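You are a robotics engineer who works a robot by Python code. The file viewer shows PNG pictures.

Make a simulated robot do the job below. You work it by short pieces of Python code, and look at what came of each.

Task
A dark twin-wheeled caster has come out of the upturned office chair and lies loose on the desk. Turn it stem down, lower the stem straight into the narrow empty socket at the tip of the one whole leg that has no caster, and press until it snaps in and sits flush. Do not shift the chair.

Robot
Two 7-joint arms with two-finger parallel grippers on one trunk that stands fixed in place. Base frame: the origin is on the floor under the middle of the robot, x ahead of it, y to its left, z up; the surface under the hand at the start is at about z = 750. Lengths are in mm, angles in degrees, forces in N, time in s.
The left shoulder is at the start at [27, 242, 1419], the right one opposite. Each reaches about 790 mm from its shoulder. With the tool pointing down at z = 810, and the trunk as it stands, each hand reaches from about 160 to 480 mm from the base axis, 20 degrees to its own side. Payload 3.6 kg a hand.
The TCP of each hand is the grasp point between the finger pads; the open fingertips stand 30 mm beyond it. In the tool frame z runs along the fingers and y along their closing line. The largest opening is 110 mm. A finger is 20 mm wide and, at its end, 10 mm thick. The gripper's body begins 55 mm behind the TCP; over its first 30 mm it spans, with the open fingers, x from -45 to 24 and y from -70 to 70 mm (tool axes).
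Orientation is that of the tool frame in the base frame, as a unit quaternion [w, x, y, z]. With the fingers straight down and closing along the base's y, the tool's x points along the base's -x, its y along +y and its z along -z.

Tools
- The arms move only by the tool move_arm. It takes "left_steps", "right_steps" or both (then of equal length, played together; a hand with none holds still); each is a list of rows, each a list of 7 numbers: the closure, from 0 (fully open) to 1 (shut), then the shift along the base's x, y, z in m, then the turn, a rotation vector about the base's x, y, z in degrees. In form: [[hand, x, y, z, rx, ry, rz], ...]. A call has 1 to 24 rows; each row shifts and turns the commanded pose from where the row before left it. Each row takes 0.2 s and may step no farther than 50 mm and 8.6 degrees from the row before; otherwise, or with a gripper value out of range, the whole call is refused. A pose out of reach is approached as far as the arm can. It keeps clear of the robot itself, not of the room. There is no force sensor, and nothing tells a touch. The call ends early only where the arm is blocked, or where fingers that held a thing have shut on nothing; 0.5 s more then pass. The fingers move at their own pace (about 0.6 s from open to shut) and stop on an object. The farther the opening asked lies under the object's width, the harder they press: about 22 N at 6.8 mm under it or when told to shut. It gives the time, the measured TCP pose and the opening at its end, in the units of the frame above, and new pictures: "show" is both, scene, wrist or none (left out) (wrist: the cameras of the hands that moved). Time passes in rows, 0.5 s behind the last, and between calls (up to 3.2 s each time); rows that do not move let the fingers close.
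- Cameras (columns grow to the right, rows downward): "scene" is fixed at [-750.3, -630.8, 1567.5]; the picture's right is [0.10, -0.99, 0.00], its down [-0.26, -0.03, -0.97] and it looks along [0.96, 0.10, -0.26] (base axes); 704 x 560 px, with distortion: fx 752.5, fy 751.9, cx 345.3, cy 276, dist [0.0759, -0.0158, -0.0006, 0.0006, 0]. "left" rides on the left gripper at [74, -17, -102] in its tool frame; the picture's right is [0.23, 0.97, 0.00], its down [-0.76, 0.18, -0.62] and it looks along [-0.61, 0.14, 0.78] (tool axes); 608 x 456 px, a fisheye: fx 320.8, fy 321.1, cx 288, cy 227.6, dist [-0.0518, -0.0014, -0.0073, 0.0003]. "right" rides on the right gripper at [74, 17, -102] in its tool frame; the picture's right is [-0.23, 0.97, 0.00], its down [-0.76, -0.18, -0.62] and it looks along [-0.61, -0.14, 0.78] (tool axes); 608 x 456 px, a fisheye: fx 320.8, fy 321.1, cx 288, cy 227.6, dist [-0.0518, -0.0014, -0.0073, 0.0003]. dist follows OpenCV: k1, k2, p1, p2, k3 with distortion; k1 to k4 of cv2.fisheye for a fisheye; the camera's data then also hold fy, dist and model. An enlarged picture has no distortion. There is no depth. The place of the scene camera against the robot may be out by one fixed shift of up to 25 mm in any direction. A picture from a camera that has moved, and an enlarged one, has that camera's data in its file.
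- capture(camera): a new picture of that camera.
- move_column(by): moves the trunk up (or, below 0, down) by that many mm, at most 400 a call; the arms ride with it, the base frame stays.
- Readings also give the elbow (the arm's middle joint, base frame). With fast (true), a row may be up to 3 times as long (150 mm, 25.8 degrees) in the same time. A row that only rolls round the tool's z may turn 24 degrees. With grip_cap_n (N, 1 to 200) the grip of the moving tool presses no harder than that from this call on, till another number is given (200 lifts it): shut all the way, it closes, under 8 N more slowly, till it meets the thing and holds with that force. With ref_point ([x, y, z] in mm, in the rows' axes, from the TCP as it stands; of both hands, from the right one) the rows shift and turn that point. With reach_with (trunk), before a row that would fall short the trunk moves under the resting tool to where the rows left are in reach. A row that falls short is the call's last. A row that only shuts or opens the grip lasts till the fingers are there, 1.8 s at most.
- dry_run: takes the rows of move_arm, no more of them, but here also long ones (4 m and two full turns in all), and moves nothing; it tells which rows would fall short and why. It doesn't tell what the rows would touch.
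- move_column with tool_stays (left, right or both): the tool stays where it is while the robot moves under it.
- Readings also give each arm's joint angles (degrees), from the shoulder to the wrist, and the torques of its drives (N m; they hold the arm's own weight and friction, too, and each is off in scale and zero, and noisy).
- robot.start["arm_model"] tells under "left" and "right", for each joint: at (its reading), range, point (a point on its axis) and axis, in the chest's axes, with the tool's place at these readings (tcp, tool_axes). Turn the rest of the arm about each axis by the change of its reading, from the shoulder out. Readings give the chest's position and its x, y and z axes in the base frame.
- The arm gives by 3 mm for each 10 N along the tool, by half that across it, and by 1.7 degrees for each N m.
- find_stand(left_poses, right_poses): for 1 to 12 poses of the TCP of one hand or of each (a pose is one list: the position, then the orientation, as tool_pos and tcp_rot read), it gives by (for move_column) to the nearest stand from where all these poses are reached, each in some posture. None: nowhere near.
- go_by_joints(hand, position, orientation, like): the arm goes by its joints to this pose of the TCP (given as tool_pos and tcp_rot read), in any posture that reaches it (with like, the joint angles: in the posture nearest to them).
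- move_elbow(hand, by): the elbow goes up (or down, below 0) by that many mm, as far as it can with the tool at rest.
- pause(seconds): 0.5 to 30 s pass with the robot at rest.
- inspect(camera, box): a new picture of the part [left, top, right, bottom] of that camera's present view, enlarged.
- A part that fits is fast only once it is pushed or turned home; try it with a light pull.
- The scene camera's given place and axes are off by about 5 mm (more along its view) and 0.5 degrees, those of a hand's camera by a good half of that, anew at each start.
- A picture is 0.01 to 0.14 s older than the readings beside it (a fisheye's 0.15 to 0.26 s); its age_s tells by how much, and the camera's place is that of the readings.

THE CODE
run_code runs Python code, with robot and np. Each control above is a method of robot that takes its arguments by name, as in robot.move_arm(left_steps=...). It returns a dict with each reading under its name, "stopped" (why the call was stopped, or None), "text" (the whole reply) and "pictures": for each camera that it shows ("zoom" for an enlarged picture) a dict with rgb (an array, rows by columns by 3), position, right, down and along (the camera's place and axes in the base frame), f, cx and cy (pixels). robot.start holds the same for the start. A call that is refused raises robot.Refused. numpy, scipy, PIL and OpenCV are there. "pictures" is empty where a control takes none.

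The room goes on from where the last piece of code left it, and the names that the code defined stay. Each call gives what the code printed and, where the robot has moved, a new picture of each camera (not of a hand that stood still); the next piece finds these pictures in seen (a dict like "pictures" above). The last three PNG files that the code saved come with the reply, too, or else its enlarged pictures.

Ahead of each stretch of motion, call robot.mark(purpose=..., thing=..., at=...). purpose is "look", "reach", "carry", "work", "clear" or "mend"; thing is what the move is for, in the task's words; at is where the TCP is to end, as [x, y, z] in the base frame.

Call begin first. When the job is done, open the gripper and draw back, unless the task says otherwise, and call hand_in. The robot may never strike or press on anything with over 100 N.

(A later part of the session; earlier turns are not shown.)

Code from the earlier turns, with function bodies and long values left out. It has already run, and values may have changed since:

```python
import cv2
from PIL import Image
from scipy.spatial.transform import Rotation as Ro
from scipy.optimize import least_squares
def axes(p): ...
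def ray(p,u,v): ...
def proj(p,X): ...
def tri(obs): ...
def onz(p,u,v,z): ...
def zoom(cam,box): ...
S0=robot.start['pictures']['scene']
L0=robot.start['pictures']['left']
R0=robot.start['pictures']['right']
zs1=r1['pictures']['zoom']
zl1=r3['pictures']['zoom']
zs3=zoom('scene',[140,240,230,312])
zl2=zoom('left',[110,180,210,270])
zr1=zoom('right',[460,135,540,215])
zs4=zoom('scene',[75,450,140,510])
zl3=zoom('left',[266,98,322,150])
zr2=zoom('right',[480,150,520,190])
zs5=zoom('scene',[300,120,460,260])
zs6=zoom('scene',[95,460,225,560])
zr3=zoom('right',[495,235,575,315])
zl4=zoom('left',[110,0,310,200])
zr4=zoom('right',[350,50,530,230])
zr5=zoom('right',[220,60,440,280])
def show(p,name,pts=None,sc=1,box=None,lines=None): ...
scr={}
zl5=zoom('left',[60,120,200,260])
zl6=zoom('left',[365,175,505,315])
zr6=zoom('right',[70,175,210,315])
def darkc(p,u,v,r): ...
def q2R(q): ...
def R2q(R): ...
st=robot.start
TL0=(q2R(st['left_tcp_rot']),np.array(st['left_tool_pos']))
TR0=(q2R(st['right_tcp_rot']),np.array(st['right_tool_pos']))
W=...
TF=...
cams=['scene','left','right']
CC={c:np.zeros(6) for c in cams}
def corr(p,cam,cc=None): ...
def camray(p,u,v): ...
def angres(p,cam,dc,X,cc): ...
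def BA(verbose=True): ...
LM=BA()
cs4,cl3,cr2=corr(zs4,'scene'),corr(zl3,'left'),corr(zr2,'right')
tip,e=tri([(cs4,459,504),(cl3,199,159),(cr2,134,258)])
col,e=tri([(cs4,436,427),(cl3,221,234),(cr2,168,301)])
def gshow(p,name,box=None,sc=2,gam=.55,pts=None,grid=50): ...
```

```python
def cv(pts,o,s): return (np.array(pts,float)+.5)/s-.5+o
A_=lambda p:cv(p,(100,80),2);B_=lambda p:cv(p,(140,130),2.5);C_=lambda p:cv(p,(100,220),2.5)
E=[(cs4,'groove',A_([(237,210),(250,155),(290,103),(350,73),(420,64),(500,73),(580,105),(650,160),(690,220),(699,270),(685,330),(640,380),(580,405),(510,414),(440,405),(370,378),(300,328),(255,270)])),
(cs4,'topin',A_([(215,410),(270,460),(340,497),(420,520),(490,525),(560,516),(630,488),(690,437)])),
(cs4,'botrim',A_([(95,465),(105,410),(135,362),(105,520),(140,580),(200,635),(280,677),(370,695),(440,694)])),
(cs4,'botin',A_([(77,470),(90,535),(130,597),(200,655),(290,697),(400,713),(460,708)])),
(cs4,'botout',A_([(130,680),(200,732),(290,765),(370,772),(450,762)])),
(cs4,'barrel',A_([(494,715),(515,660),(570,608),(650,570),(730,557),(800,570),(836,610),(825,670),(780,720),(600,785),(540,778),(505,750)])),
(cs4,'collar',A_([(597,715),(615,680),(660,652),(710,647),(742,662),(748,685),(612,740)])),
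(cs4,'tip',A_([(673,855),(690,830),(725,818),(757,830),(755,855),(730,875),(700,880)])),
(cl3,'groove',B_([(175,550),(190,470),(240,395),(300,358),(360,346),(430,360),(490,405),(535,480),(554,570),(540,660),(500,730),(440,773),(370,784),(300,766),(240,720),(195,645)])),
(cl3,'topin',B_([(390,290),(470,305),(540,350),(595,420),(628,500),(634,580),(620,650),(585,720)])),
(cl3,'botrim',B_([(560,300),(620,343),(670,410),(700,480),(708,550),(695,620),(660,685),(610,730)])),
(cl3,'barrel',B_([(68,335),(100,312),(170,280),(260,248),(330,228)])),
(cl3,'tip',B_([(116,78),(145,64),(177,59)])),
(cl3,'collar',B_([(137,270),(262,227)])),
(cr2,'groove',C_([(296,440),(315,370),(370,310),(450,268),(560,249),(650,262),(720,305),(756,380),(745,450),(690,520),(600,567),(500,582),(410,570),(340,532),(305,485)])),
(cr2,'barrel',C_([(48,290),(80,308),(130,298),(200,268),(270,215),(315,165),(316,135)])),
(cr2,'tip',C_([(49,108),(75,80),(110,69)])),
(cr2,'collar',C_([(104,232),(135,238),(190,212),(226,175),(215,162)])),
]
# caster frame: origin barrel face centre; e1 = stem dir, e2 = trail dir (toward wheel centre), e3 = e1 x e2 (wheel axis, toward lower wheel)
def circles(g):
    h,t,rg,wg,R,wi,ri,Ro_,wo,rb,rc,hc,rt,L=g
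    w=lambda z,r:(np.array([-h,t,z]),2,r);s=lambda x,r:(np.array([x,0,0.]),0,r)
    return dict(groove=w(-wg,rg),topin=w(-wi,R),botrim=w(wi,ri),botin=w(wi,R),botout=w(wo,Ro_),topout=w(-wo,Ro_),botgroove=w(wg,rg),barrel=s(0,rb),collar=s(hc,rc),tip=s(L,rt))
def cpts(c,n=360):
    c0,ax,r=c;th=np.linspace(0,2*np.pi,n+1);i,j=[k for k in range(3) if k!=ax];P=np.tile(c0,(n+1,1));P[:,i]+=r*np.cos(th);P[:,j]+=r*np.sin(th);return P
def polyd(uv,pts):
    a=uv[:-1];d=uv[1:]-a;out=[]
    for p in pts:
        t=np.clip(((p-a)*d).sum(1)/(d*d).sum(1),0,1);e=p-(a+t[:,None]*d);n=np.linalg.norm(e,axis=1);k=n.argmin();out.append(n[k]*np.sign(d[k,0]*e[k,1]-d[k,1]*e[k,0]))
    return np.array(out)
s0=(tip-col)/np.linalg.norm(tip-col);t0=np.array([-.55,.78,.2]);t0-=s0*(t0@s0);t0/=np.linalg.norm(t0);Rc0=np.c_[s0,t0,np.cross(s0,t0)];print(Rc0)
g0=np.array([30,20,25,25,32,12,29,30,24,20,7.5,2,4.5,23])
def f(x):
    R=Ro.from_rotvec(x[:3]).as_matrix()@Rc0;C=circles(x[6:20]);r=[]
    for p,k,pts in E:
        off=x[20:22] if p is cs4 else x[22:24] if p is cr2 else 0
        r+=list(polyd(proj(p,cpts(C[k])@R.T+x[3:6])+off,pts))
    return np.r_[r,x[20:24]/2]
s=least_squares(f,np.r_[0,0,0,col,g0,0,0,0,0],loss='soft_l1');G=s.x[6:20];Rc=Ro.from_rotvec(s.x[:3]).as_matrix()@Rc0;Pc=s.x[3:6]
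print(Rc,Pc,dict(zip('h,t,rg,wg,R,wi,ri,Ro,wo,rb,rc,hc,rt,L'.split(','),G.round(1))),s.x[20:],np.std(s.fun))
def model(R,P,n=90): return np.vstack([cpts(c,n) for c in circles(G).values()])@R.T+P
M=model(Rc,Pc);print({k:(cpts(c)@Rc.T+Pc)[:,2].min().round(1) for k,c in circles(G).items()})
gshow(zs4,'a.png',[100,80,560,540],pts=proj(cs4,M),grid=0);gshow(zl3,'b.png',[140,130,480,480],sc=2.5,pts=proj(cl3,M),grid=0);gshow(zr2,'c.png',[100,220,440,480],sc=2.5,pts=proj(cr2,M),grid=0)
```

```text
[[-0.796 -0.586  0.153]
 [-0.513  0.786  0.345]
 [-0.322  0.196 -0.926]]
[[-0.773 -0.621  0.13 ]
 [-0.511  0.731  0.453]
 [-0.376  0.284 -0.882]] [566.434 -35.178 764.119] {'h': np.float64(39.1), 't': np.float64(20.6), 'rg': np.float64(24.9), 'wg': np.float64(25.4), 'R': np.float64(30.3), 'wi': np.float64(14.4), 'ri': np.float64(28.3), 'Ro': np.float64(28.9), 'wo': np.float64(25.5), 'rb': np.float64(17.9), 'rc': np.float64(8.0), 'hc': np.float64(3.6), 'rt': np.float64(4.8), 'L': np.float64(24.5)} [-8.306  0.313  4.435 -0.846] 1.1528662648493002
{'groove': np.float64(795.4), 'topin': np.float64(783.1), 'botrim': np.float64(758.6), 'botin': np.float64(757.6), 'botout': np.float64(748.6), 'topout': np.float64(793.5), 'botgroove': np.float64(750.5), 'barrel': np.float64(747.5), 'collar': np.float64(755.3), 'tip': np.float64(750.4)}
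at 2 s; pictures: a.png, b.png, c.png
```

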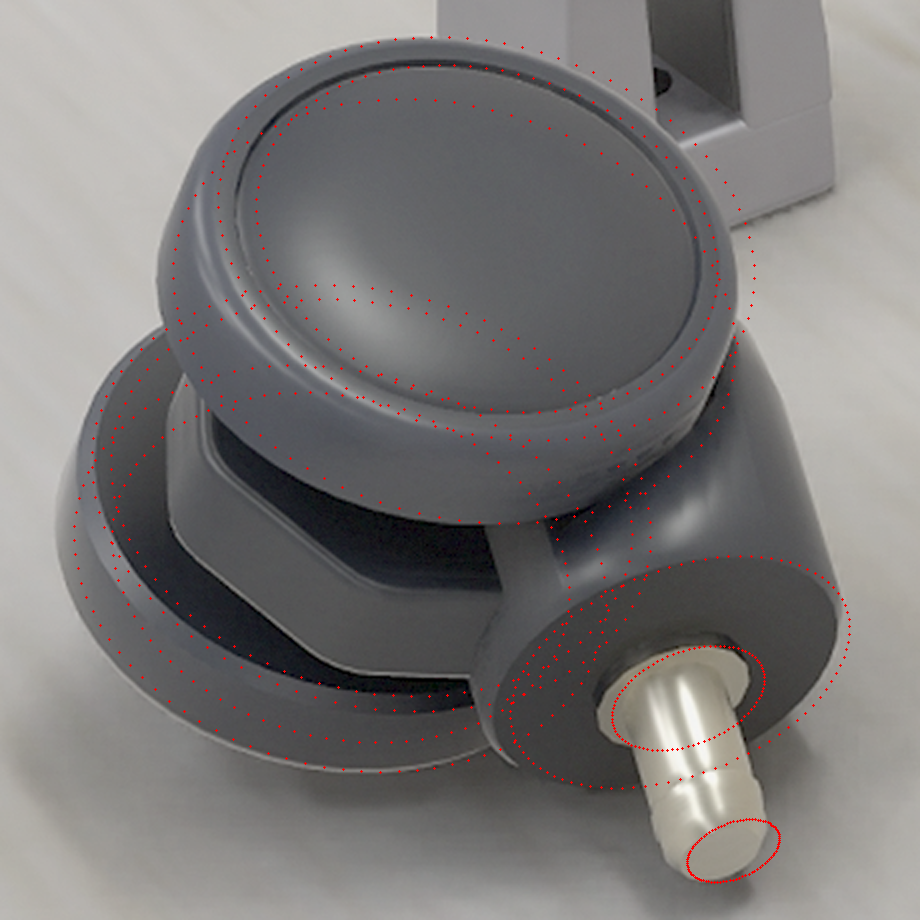

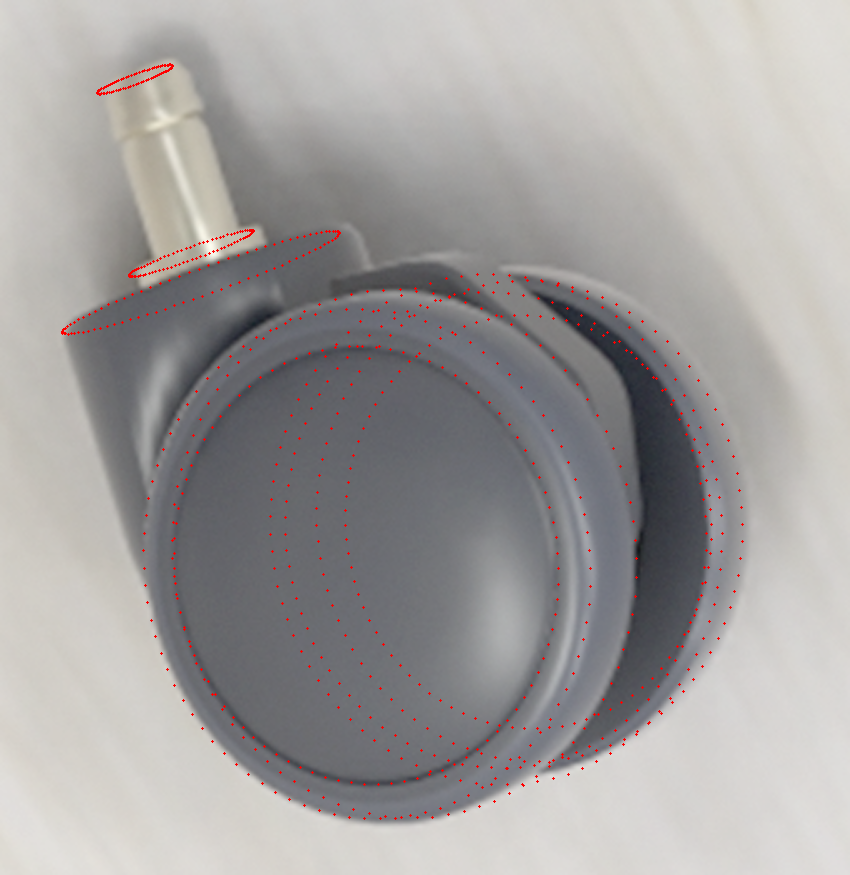

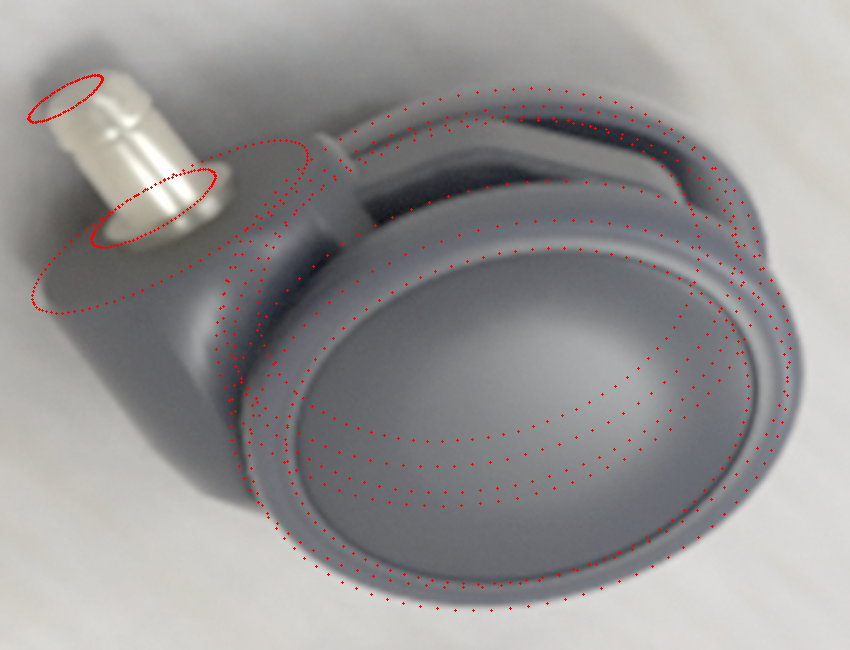

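```python
def f2(x,w=.3):
    r=f(x);r[-4:]=x[20:24]/w;return r
s2=least_squares(f2,np.r_[s.x[:20],0,0,0,0],x_scale=np.r_[.02,.02,.02,np.ones(21)]);G=s2.x[6:20];Rc=Ro.from_rotvec(s2.x[:3]).as_matrix()@Rc0;Pc=s2.x[3:6]
print(Rc,Pc,dict(zip('h,t,rg,wg,R,wi,ri,Ro,wo,rb,rc,hc,rt,L'.split(','),G.round(1).tolist())),s2.x[20:],np.std(s2.fun))
M=model(Rc,Pc);print({k:float((cpts(c)@Rc.T+Pc)[:,2].min().round(1)) for k,c in circles(G).items()})
gshow(zs4,'a.png',[100,80,560,540],pts=proj(cs4,M),grid=0)
zs7=zoom('scene',[325,280,425,390]);gshow(zs7,'b.png',sc=1.3,grid=0)
zr7=zoom('right',[235,75,350,190]);gshow(zr7,'c.png',sc=1.3,grid=0)
```

```text
[[-0.772 -0.622  0.132]
 [-0.511  0.73   0.454]
 [-0.378  0.283 -0.881]] [565.886 -34.23  764.532] {'h': 38.9, 't': 20.4, 'rg': 24.8, 'wg': 25.7, 'R': 30.1, 'wi': 14.6, 'ri': 28.1, 'Ro': 28.3, 'wo': 26.1, 'rb': 18.0, 'rc': 8.0, 'hc': 3.6, 'rt': 4.8, 'L': 24.6} [-2.719  0.776  0.619  0.323] 1.7417642527012118
{'groove': 795.9, 'topin': 783.6, 'botrim': 758.9, 'botin': 758.0, 'botout': 748.6, 'topout': 794.7, 'botgroove': 750.7, 'barrel': 747.9, 'collar': 755.7, 'tip': 750.8}
at 2 s; pictures: a.png, b.png, c.png
```

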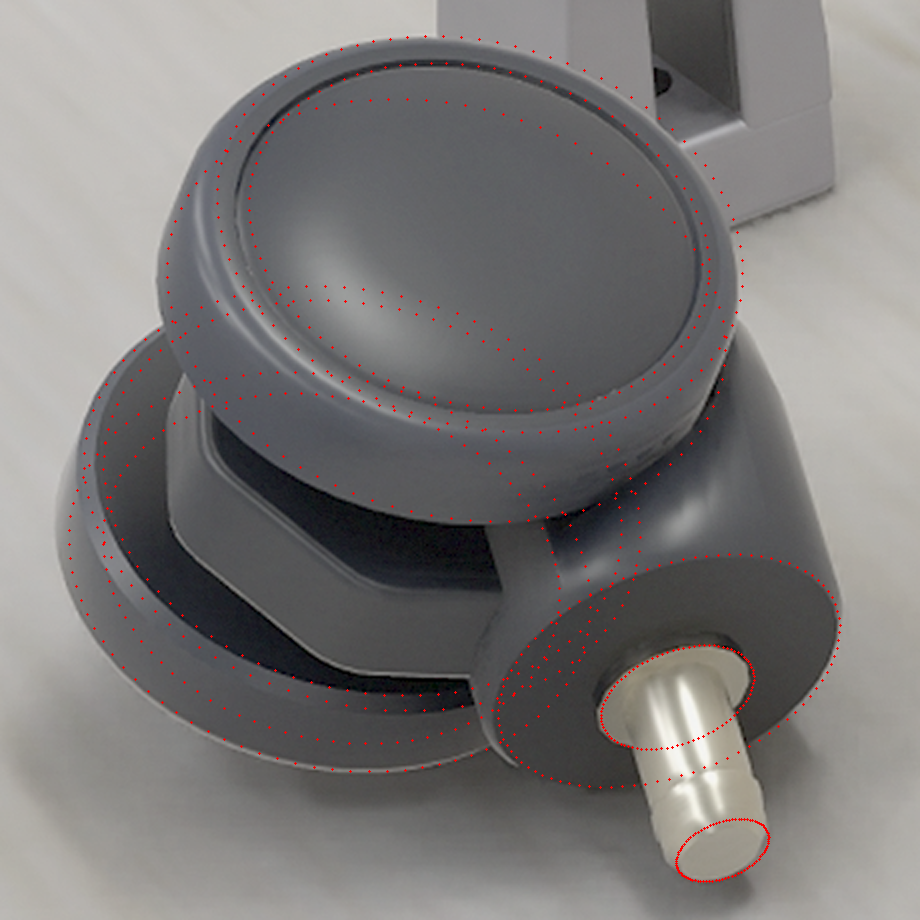

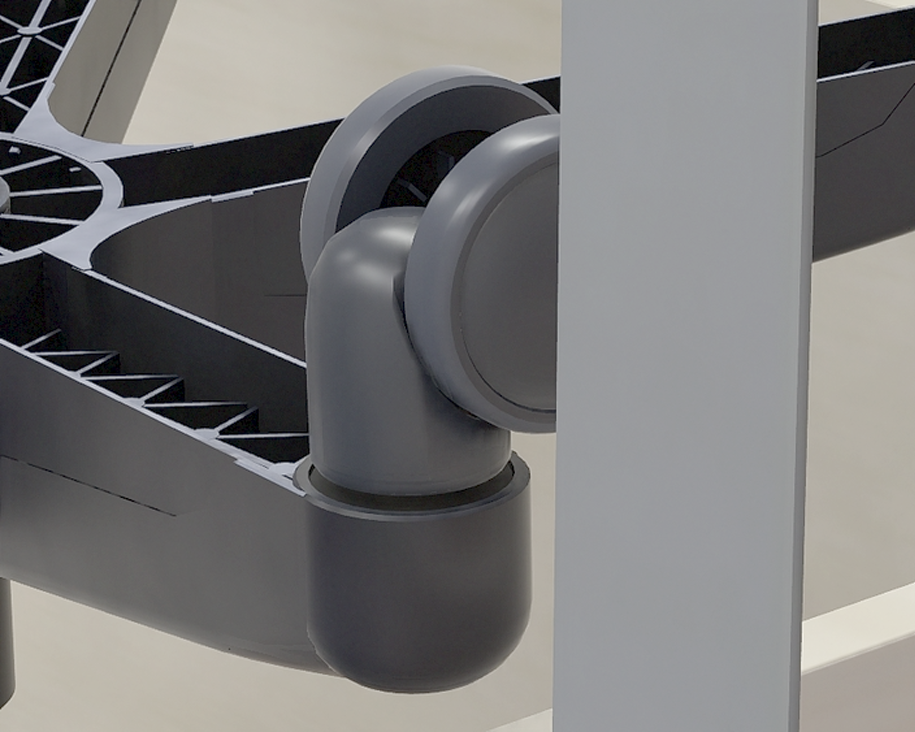

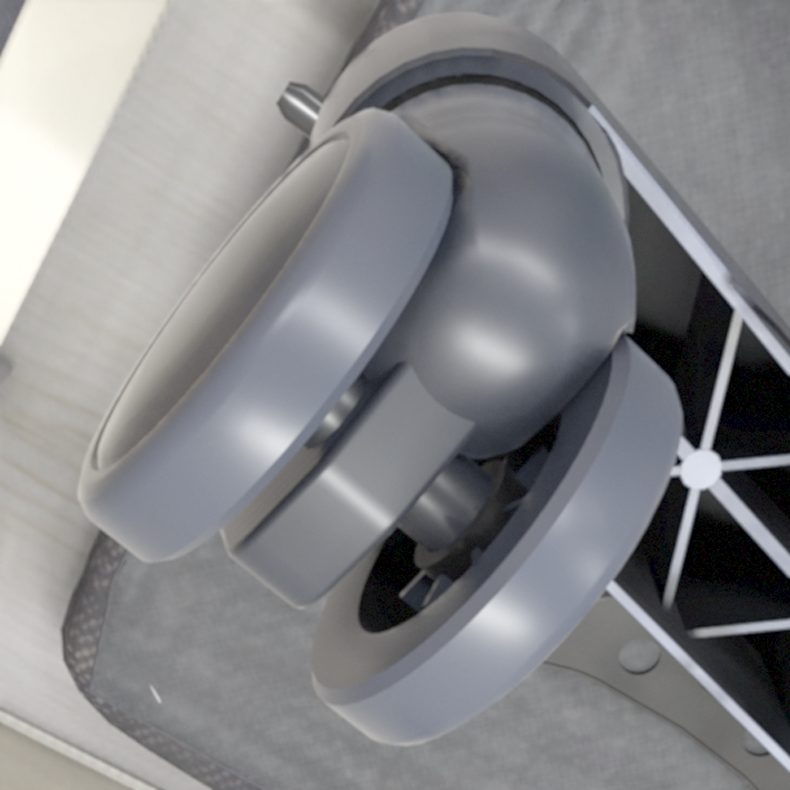

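```python
sv,tv,av=Rc.T
def grasp(phi,flip=1,h=33,dz=0):
    z=av*np.cos(np.radians(phi))+sv*np.sin(np.radians(phi));y=tv*flip;x=np.cross(y,z)
    return np.c_[x,y,z],Pc-sv*h+tv*16.4+z*dz
for phi in (-40,-20,0,20,40,60):
  for flip in (1,-1):
    R,P=grasp(phi,flip,dz=-12)
    try:
        r=robot.find_stand(left_poses=[list(map(float,P))+R2q(R)]);print(phi,flip,P,R[:,2],r['text'])
    except Exception as e: print(phi,flip,'ERR',e)
for x in (500,550,600,650,700,750,800):
    print(x,robot.find_stand(left_poses=[[x,0,790,0,0,1,0]])['text'])
```

```text
-40 1 [573.998 -13.509 786.841] [ 0.597  0.676 -0.432] by: -500.0
-40 -1 [573.998 -13.509 786.841] [ 0.597  0.676 -0.432] by: -500.0
-20 1 [576.51  -12.611 790.043] [ 0.388  0.601 -0.699] by: -500.0
-20 -1 [576.51  -12.611 790.043] [ 0.388  0.601 -0.699] by: -500.0
0 1 [579.583 -10.843 792.234] [ 0.132  0.454 -0.881] by: -500.0
0 -1 [579.583 -10.843 792.234] [ 0.132  0.454 -0.881] by: -500.0
20 1 [582.847  -8.418 793.148] [-0.14   0.252 -0.958] by: -500.0
20 -1 [582.847  -8.418 793.148] [-0.14   0.252 -0.958] by: -500.0
40 1 [585.907  -5.629 792.677] [-0.395  0.019 -0.918] by: -500.0
40 -1 [585.907  -5.629 792.677] [-0.395  0.019 -0.918] by: -500.0
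60 1 [588.396  -2.812 790.877] [-0.603 -0.216 -0.768] by: -500.0
60 -1 [588.396  -2.812 790.877] [-0.603 -0.216 -0.768] by: -500.0
500 by: -400.0
550 by: -400.0
600 by: -500.0
650 by: -500.0
700 by: -500.0
750 by: None
800 by: None
at 2 s; pictures: scene
```

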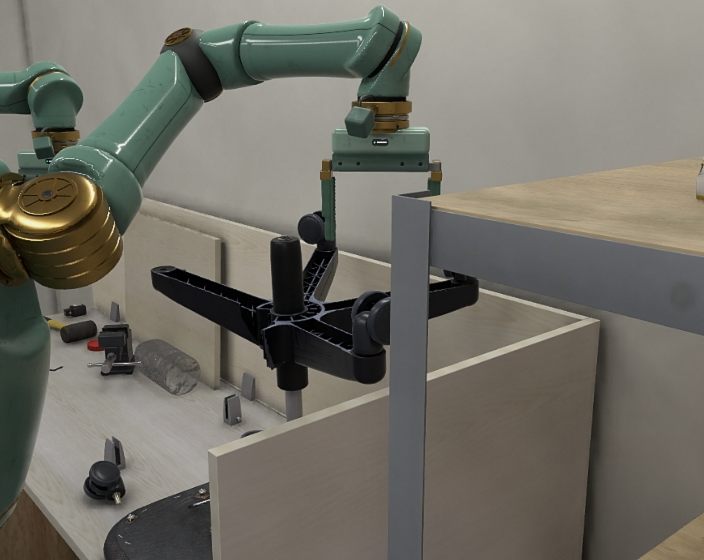

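```python
cS,cL,cR=corr(S0,'scene'),corr(L0,'left'),corr(R0,'right')
gshow(S0,'a.png',sc=2,gam=.8);gshow(R0,'b.png',sc=2.3,gam=.8);gshow(L0,'c.png',sc=2.3,gam=.8)
```

```text
at 2 s; pictures: a.png, b.png, c.png
```

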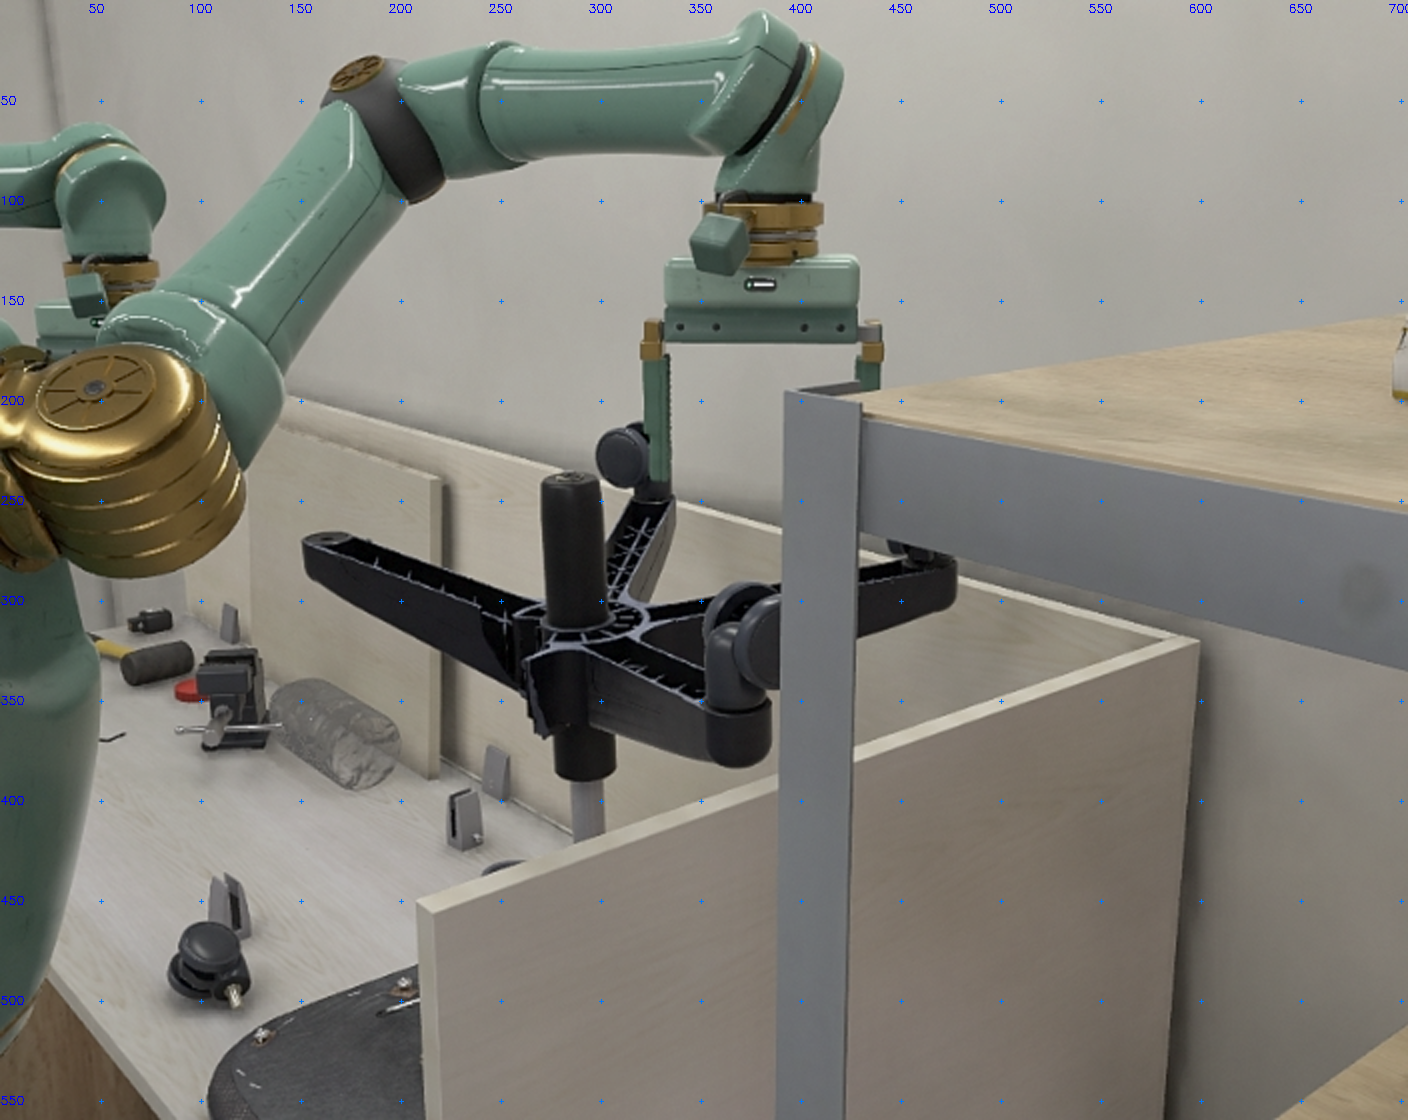

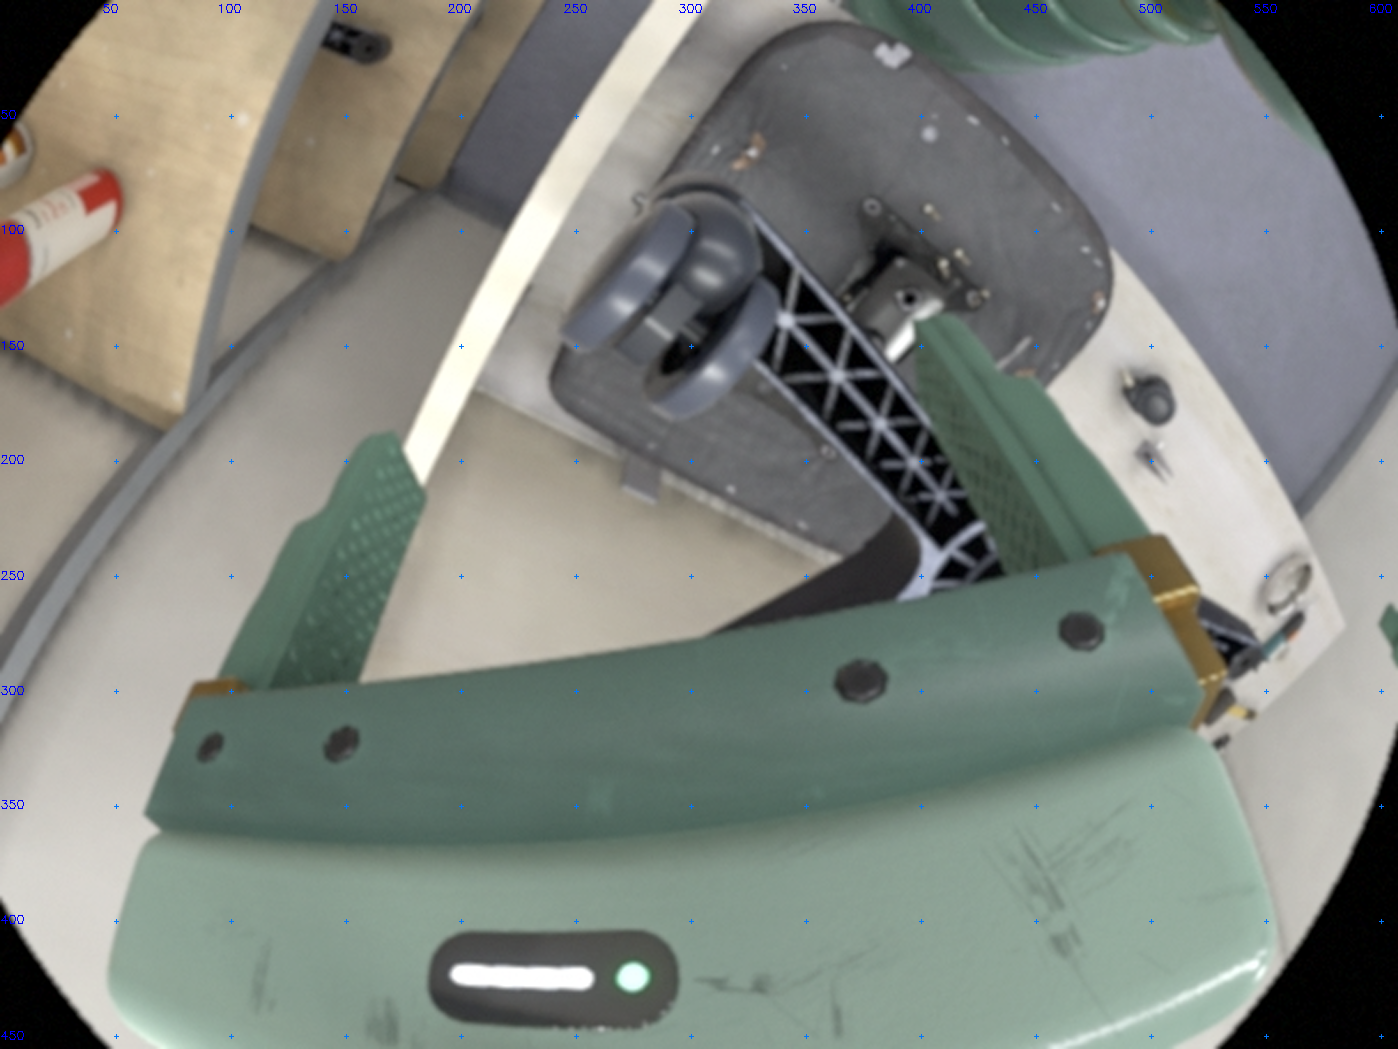

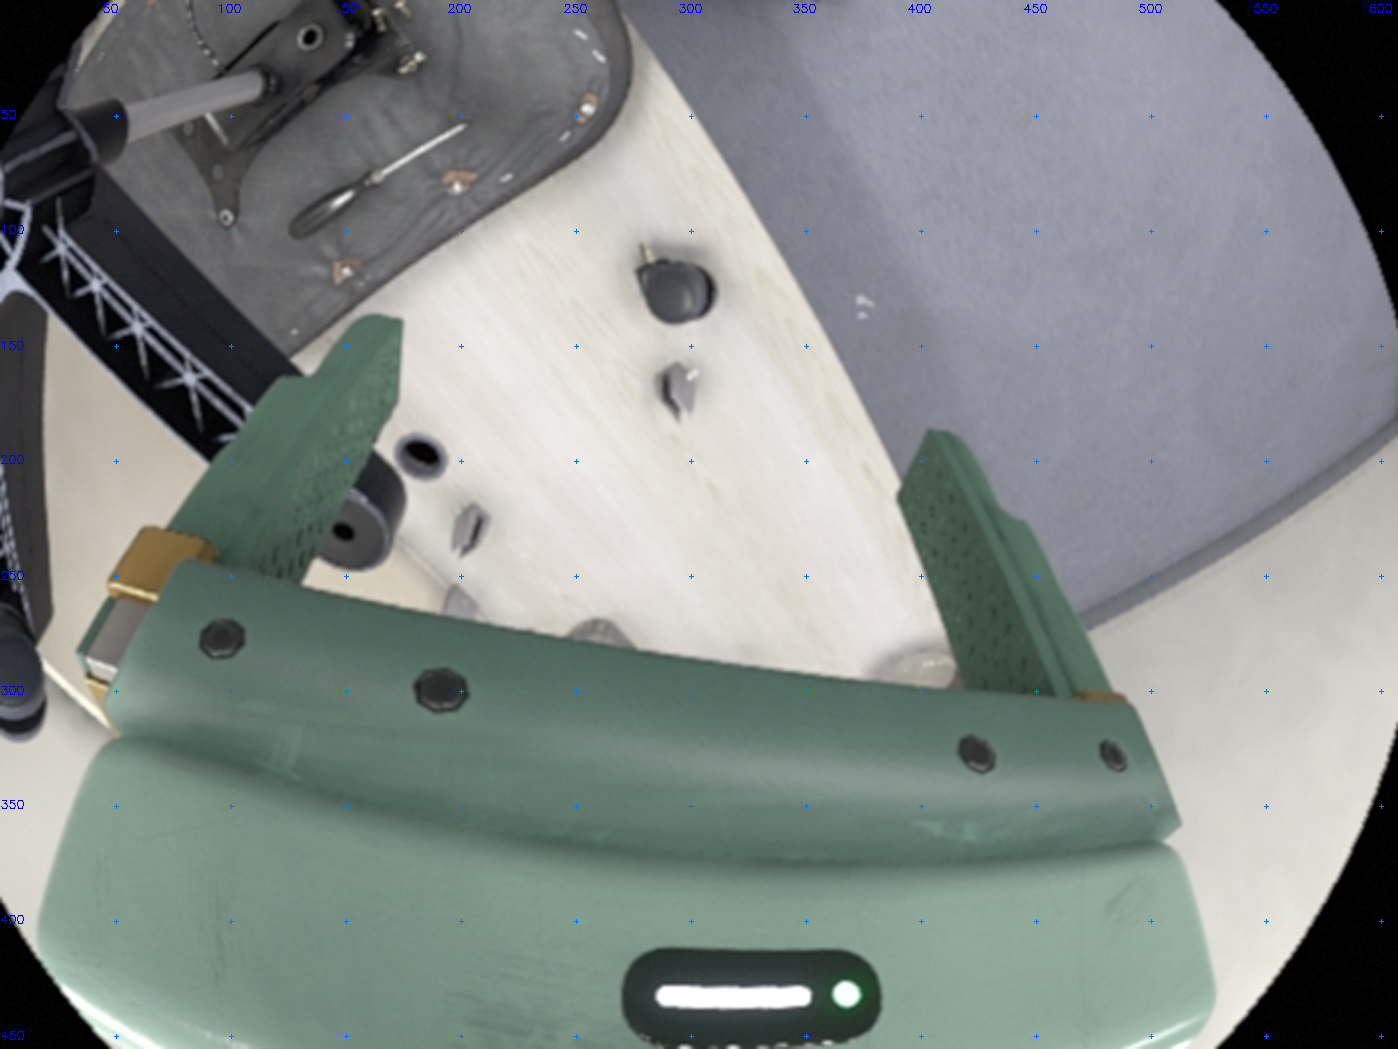

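```python
s_=lambda u,v:(cS,u/2,v/2);r_=lambda u,v:(cR,u/2.3,v/2.3);l_=lambda u,v:(cL,u/2.3,v/2.3)
print('desk edge',[onz(*p,750).round(0) for p in (l_(640,30),l_(890,480),r_(1115,250),r_(1343,628),s_(47,978),s_(160,1118))])
print('desk back',[onz(*p,750).round(0) for p in (s_(442,760),s_(570,835),r_(480,385),r_(830,560))])
print('near caster dome',tri([(corr(zs7,'scene'),405/1.3,290/1.3),(corr(zr7,'right'),505/1.3,310/1.3)]))
print('leg tips',[onz(*p,1241).round(0) for p in (s_(738,703),s_(652,497),s_(930,560))])
print('col bottom',tri([s_(586,770),l_(110,120)]))
print('hub top',[onz(*s_(578,622),z).round(0) for z in (1180,1200,1220)])
print('col top',[onz(*s_(570,478),z).round(0) for z in (1290,1310,1330)])
for z in (1100,1130,1150,1170,1200):
    print(z,'partition',[onz(*p,z)[:2].round(0) for p in (s_(435,912),s_(1199,641),r_(650,0),r_(405,440))])
for z in (1400,1440,1470,1490):
    print(z,'shelf',[onz(*p,z)[:2].round(0) for p in (s_(790,395),s_(1406,318),r_(320,0),r_(185,430))])
print('clamp top',tri([(corr(zs1,'scene'),303,101),(corr(zl1,'left'),299,565),(corr(zr1,'right'),303,483)]))
print('clamp base',onz(corr(zs1,'scene'),409,272,750),onz(corr(zl1,'left'),273,442,750),onz(corr(zr1,'right'),229,407,750),onz(corr(zr1,'right'),191,438,750))
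import time;t=time.time()
for z in (790,900,1000,1100):
    print(z,[(x,robot.find_stand(left_poses=[[x,242,z,0,0,1,0]])['by']) for x in (540,580,620,660,700,740,780)])
print(time.time()-t)
```

```text
desk edge [array([333., -99., 750.]), array([762., 310., 750.]), array([372., -63., 750.]), array([1419.,  970.,  750.]), array([595., 174., 750.]), array([380., -43., 750.])]
desk back [array([1191.,  -85.,  750.]), array([ 969., -306.,  750.]), array([ 406., -870.,  750.]), array([ 781., -489.,  750.])]
near caster dome (array([ 149.032, -563.532, 1281.066]), [1.1, 1.1])
leg tips [array([ 156., -567., 1241.]), array([ 741., -441., 1241.]), array([ 520., -709., 1241.])]
col bottom (array([ 397.952, -423.487, 1083.364]), [3.4, 3.4])
hub top [array([ 506., -403., 1180.]), array([ 444., -414., 1200.]), array([ 382., -425., 1220.])]
col top [array([ 600., -382., 1290.]), array([ 508., -398., 1310.]), array([ 416., -415., 1330.])]
1100 partition [array([ 127., -371.]), array([ 752., -996.]), array([  41., -563.]), array([ 279., -800.])]
1130 partition [array([  72., -386.]), array([ 659., -973.]), array([  43., -562.]), array([ 264., -783.])]
1150 partition [array([  36., -397.]), array([ 597., -957.]), array([  44., -562.]), array([ 254., -771.])]
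1170 partition [array([  -0., -407.]), array([ 535., -942.]), array([  46., -562.]), array([ 244., -760.])]
1200 partition [array([ -55., -423.]), array([ 442., -919.]), array([  47., -562.]), array([ 229., -743.])]
1400 shelf [array([ 412., -590.]), array([  983., -1236.]), array([  39., -614.]), array([ 111., -685.])]
1440 shelf [array([ 159., -597.]), array([  606., -1102.]), array([  48., -596.]), array([  97., -644.])]
1470 shelf [array([ -31., -602.]), array([  323., -1002.]), array([  55., -583.]), array([  86., -614.])]
1490 shelf [array([-158., -606.]), array([ 134., -935.]), array([  60., -574.]), array([  80., -594.])]
clamp top (array([698.02 ,  36.852, 818.112]), [0.5, 0.5, 0.5])
clamp base [693.116  -2.322 750.   ] [670.757  18.942 750.   ] [670.314  20.187 750.   ] [693.285  -1.247 750.   ]
790 [(540, -300.0), (580, -400.0), (620, -400.0), (660, -500.0), (700, -500.0), (740, -500.0), (780, None)]
900 [(540, -300.0), (580, -300.0), (620, -400.0), (660, -500.0), (700, -500.0), (740, None), (780, None)]
1000 [(540, -200.0), (580, -400.0), (620, -400.0), (660, -400.0), (700, None), (740, None), (780, None)]
1100 [(540, -200.0), (580, -300.0), (620, -300.0), (660, None), (700, None), (740, None), (780, None)]
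3.4387857913970947
at 2 s; pictures: scene
```

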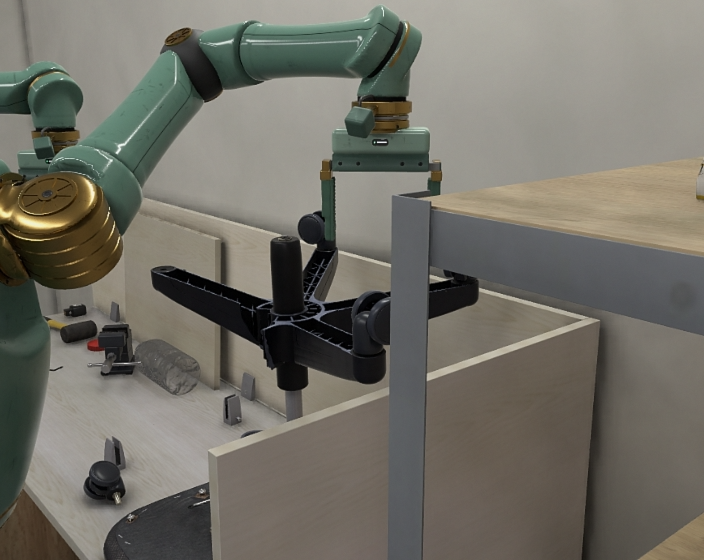

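```python
print('shelf post foot',onz(*r_(435,192),0))
zs8=zoom('scene',[230,225,345,430]);zl8=zoom('left',[10,10,130,100])
gshow(zs3,'a.png',[70,180,310,280],sc=5,grid=20);gshow(zl2,'b.png',[190,230,420,450],sc=4,grid=20)
zr8=zoom('right',[520,265,555,295]);c=proj(corr(zr8,'right'),LM['socket'])[0].astype(int);bx=[c[0]-110,c[1]-70,c[0]+110,c[1]+70];print(bx);gshow(zr8,'c.png',bx,sc=5,grid=20)
```

```text
shelf post foot [  252.271 -1110.105     0.   ]
[np.int64(239), np.int64(302), np.int64(459), np.int64(442)]
at 2 s; pictures: a.png, b.png, c.png
```

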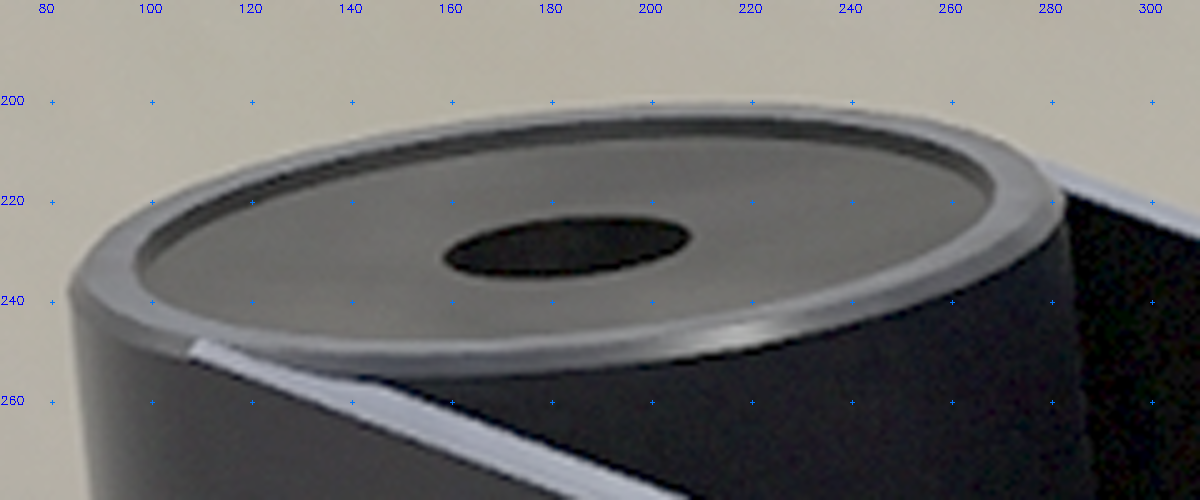

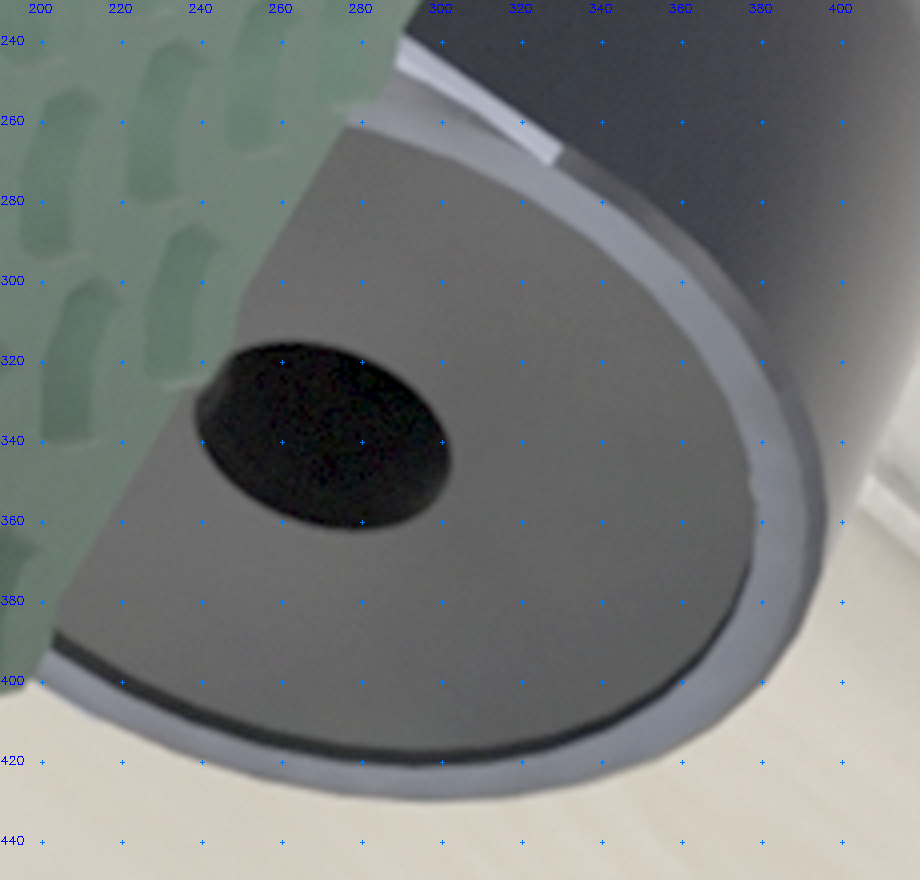

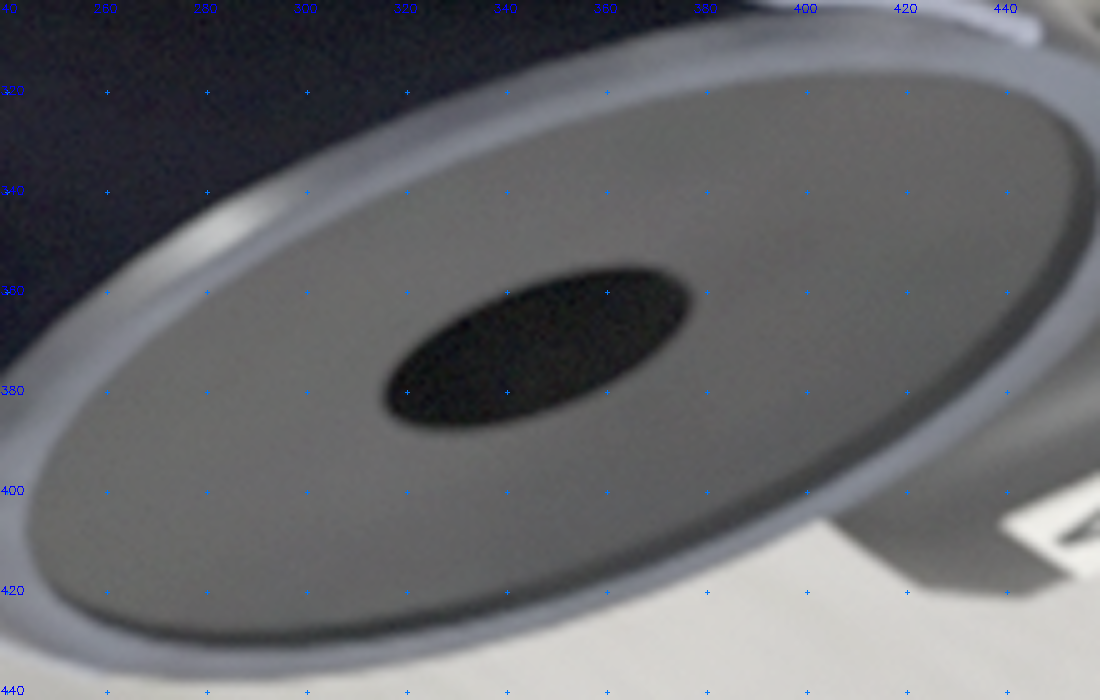

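```python
gshow(zs8,'a2.png',sc=2);gshow(zl8,'b2.png',sc=2)
```

```text
at 2 s; pictures: a2.png, b2.png
```

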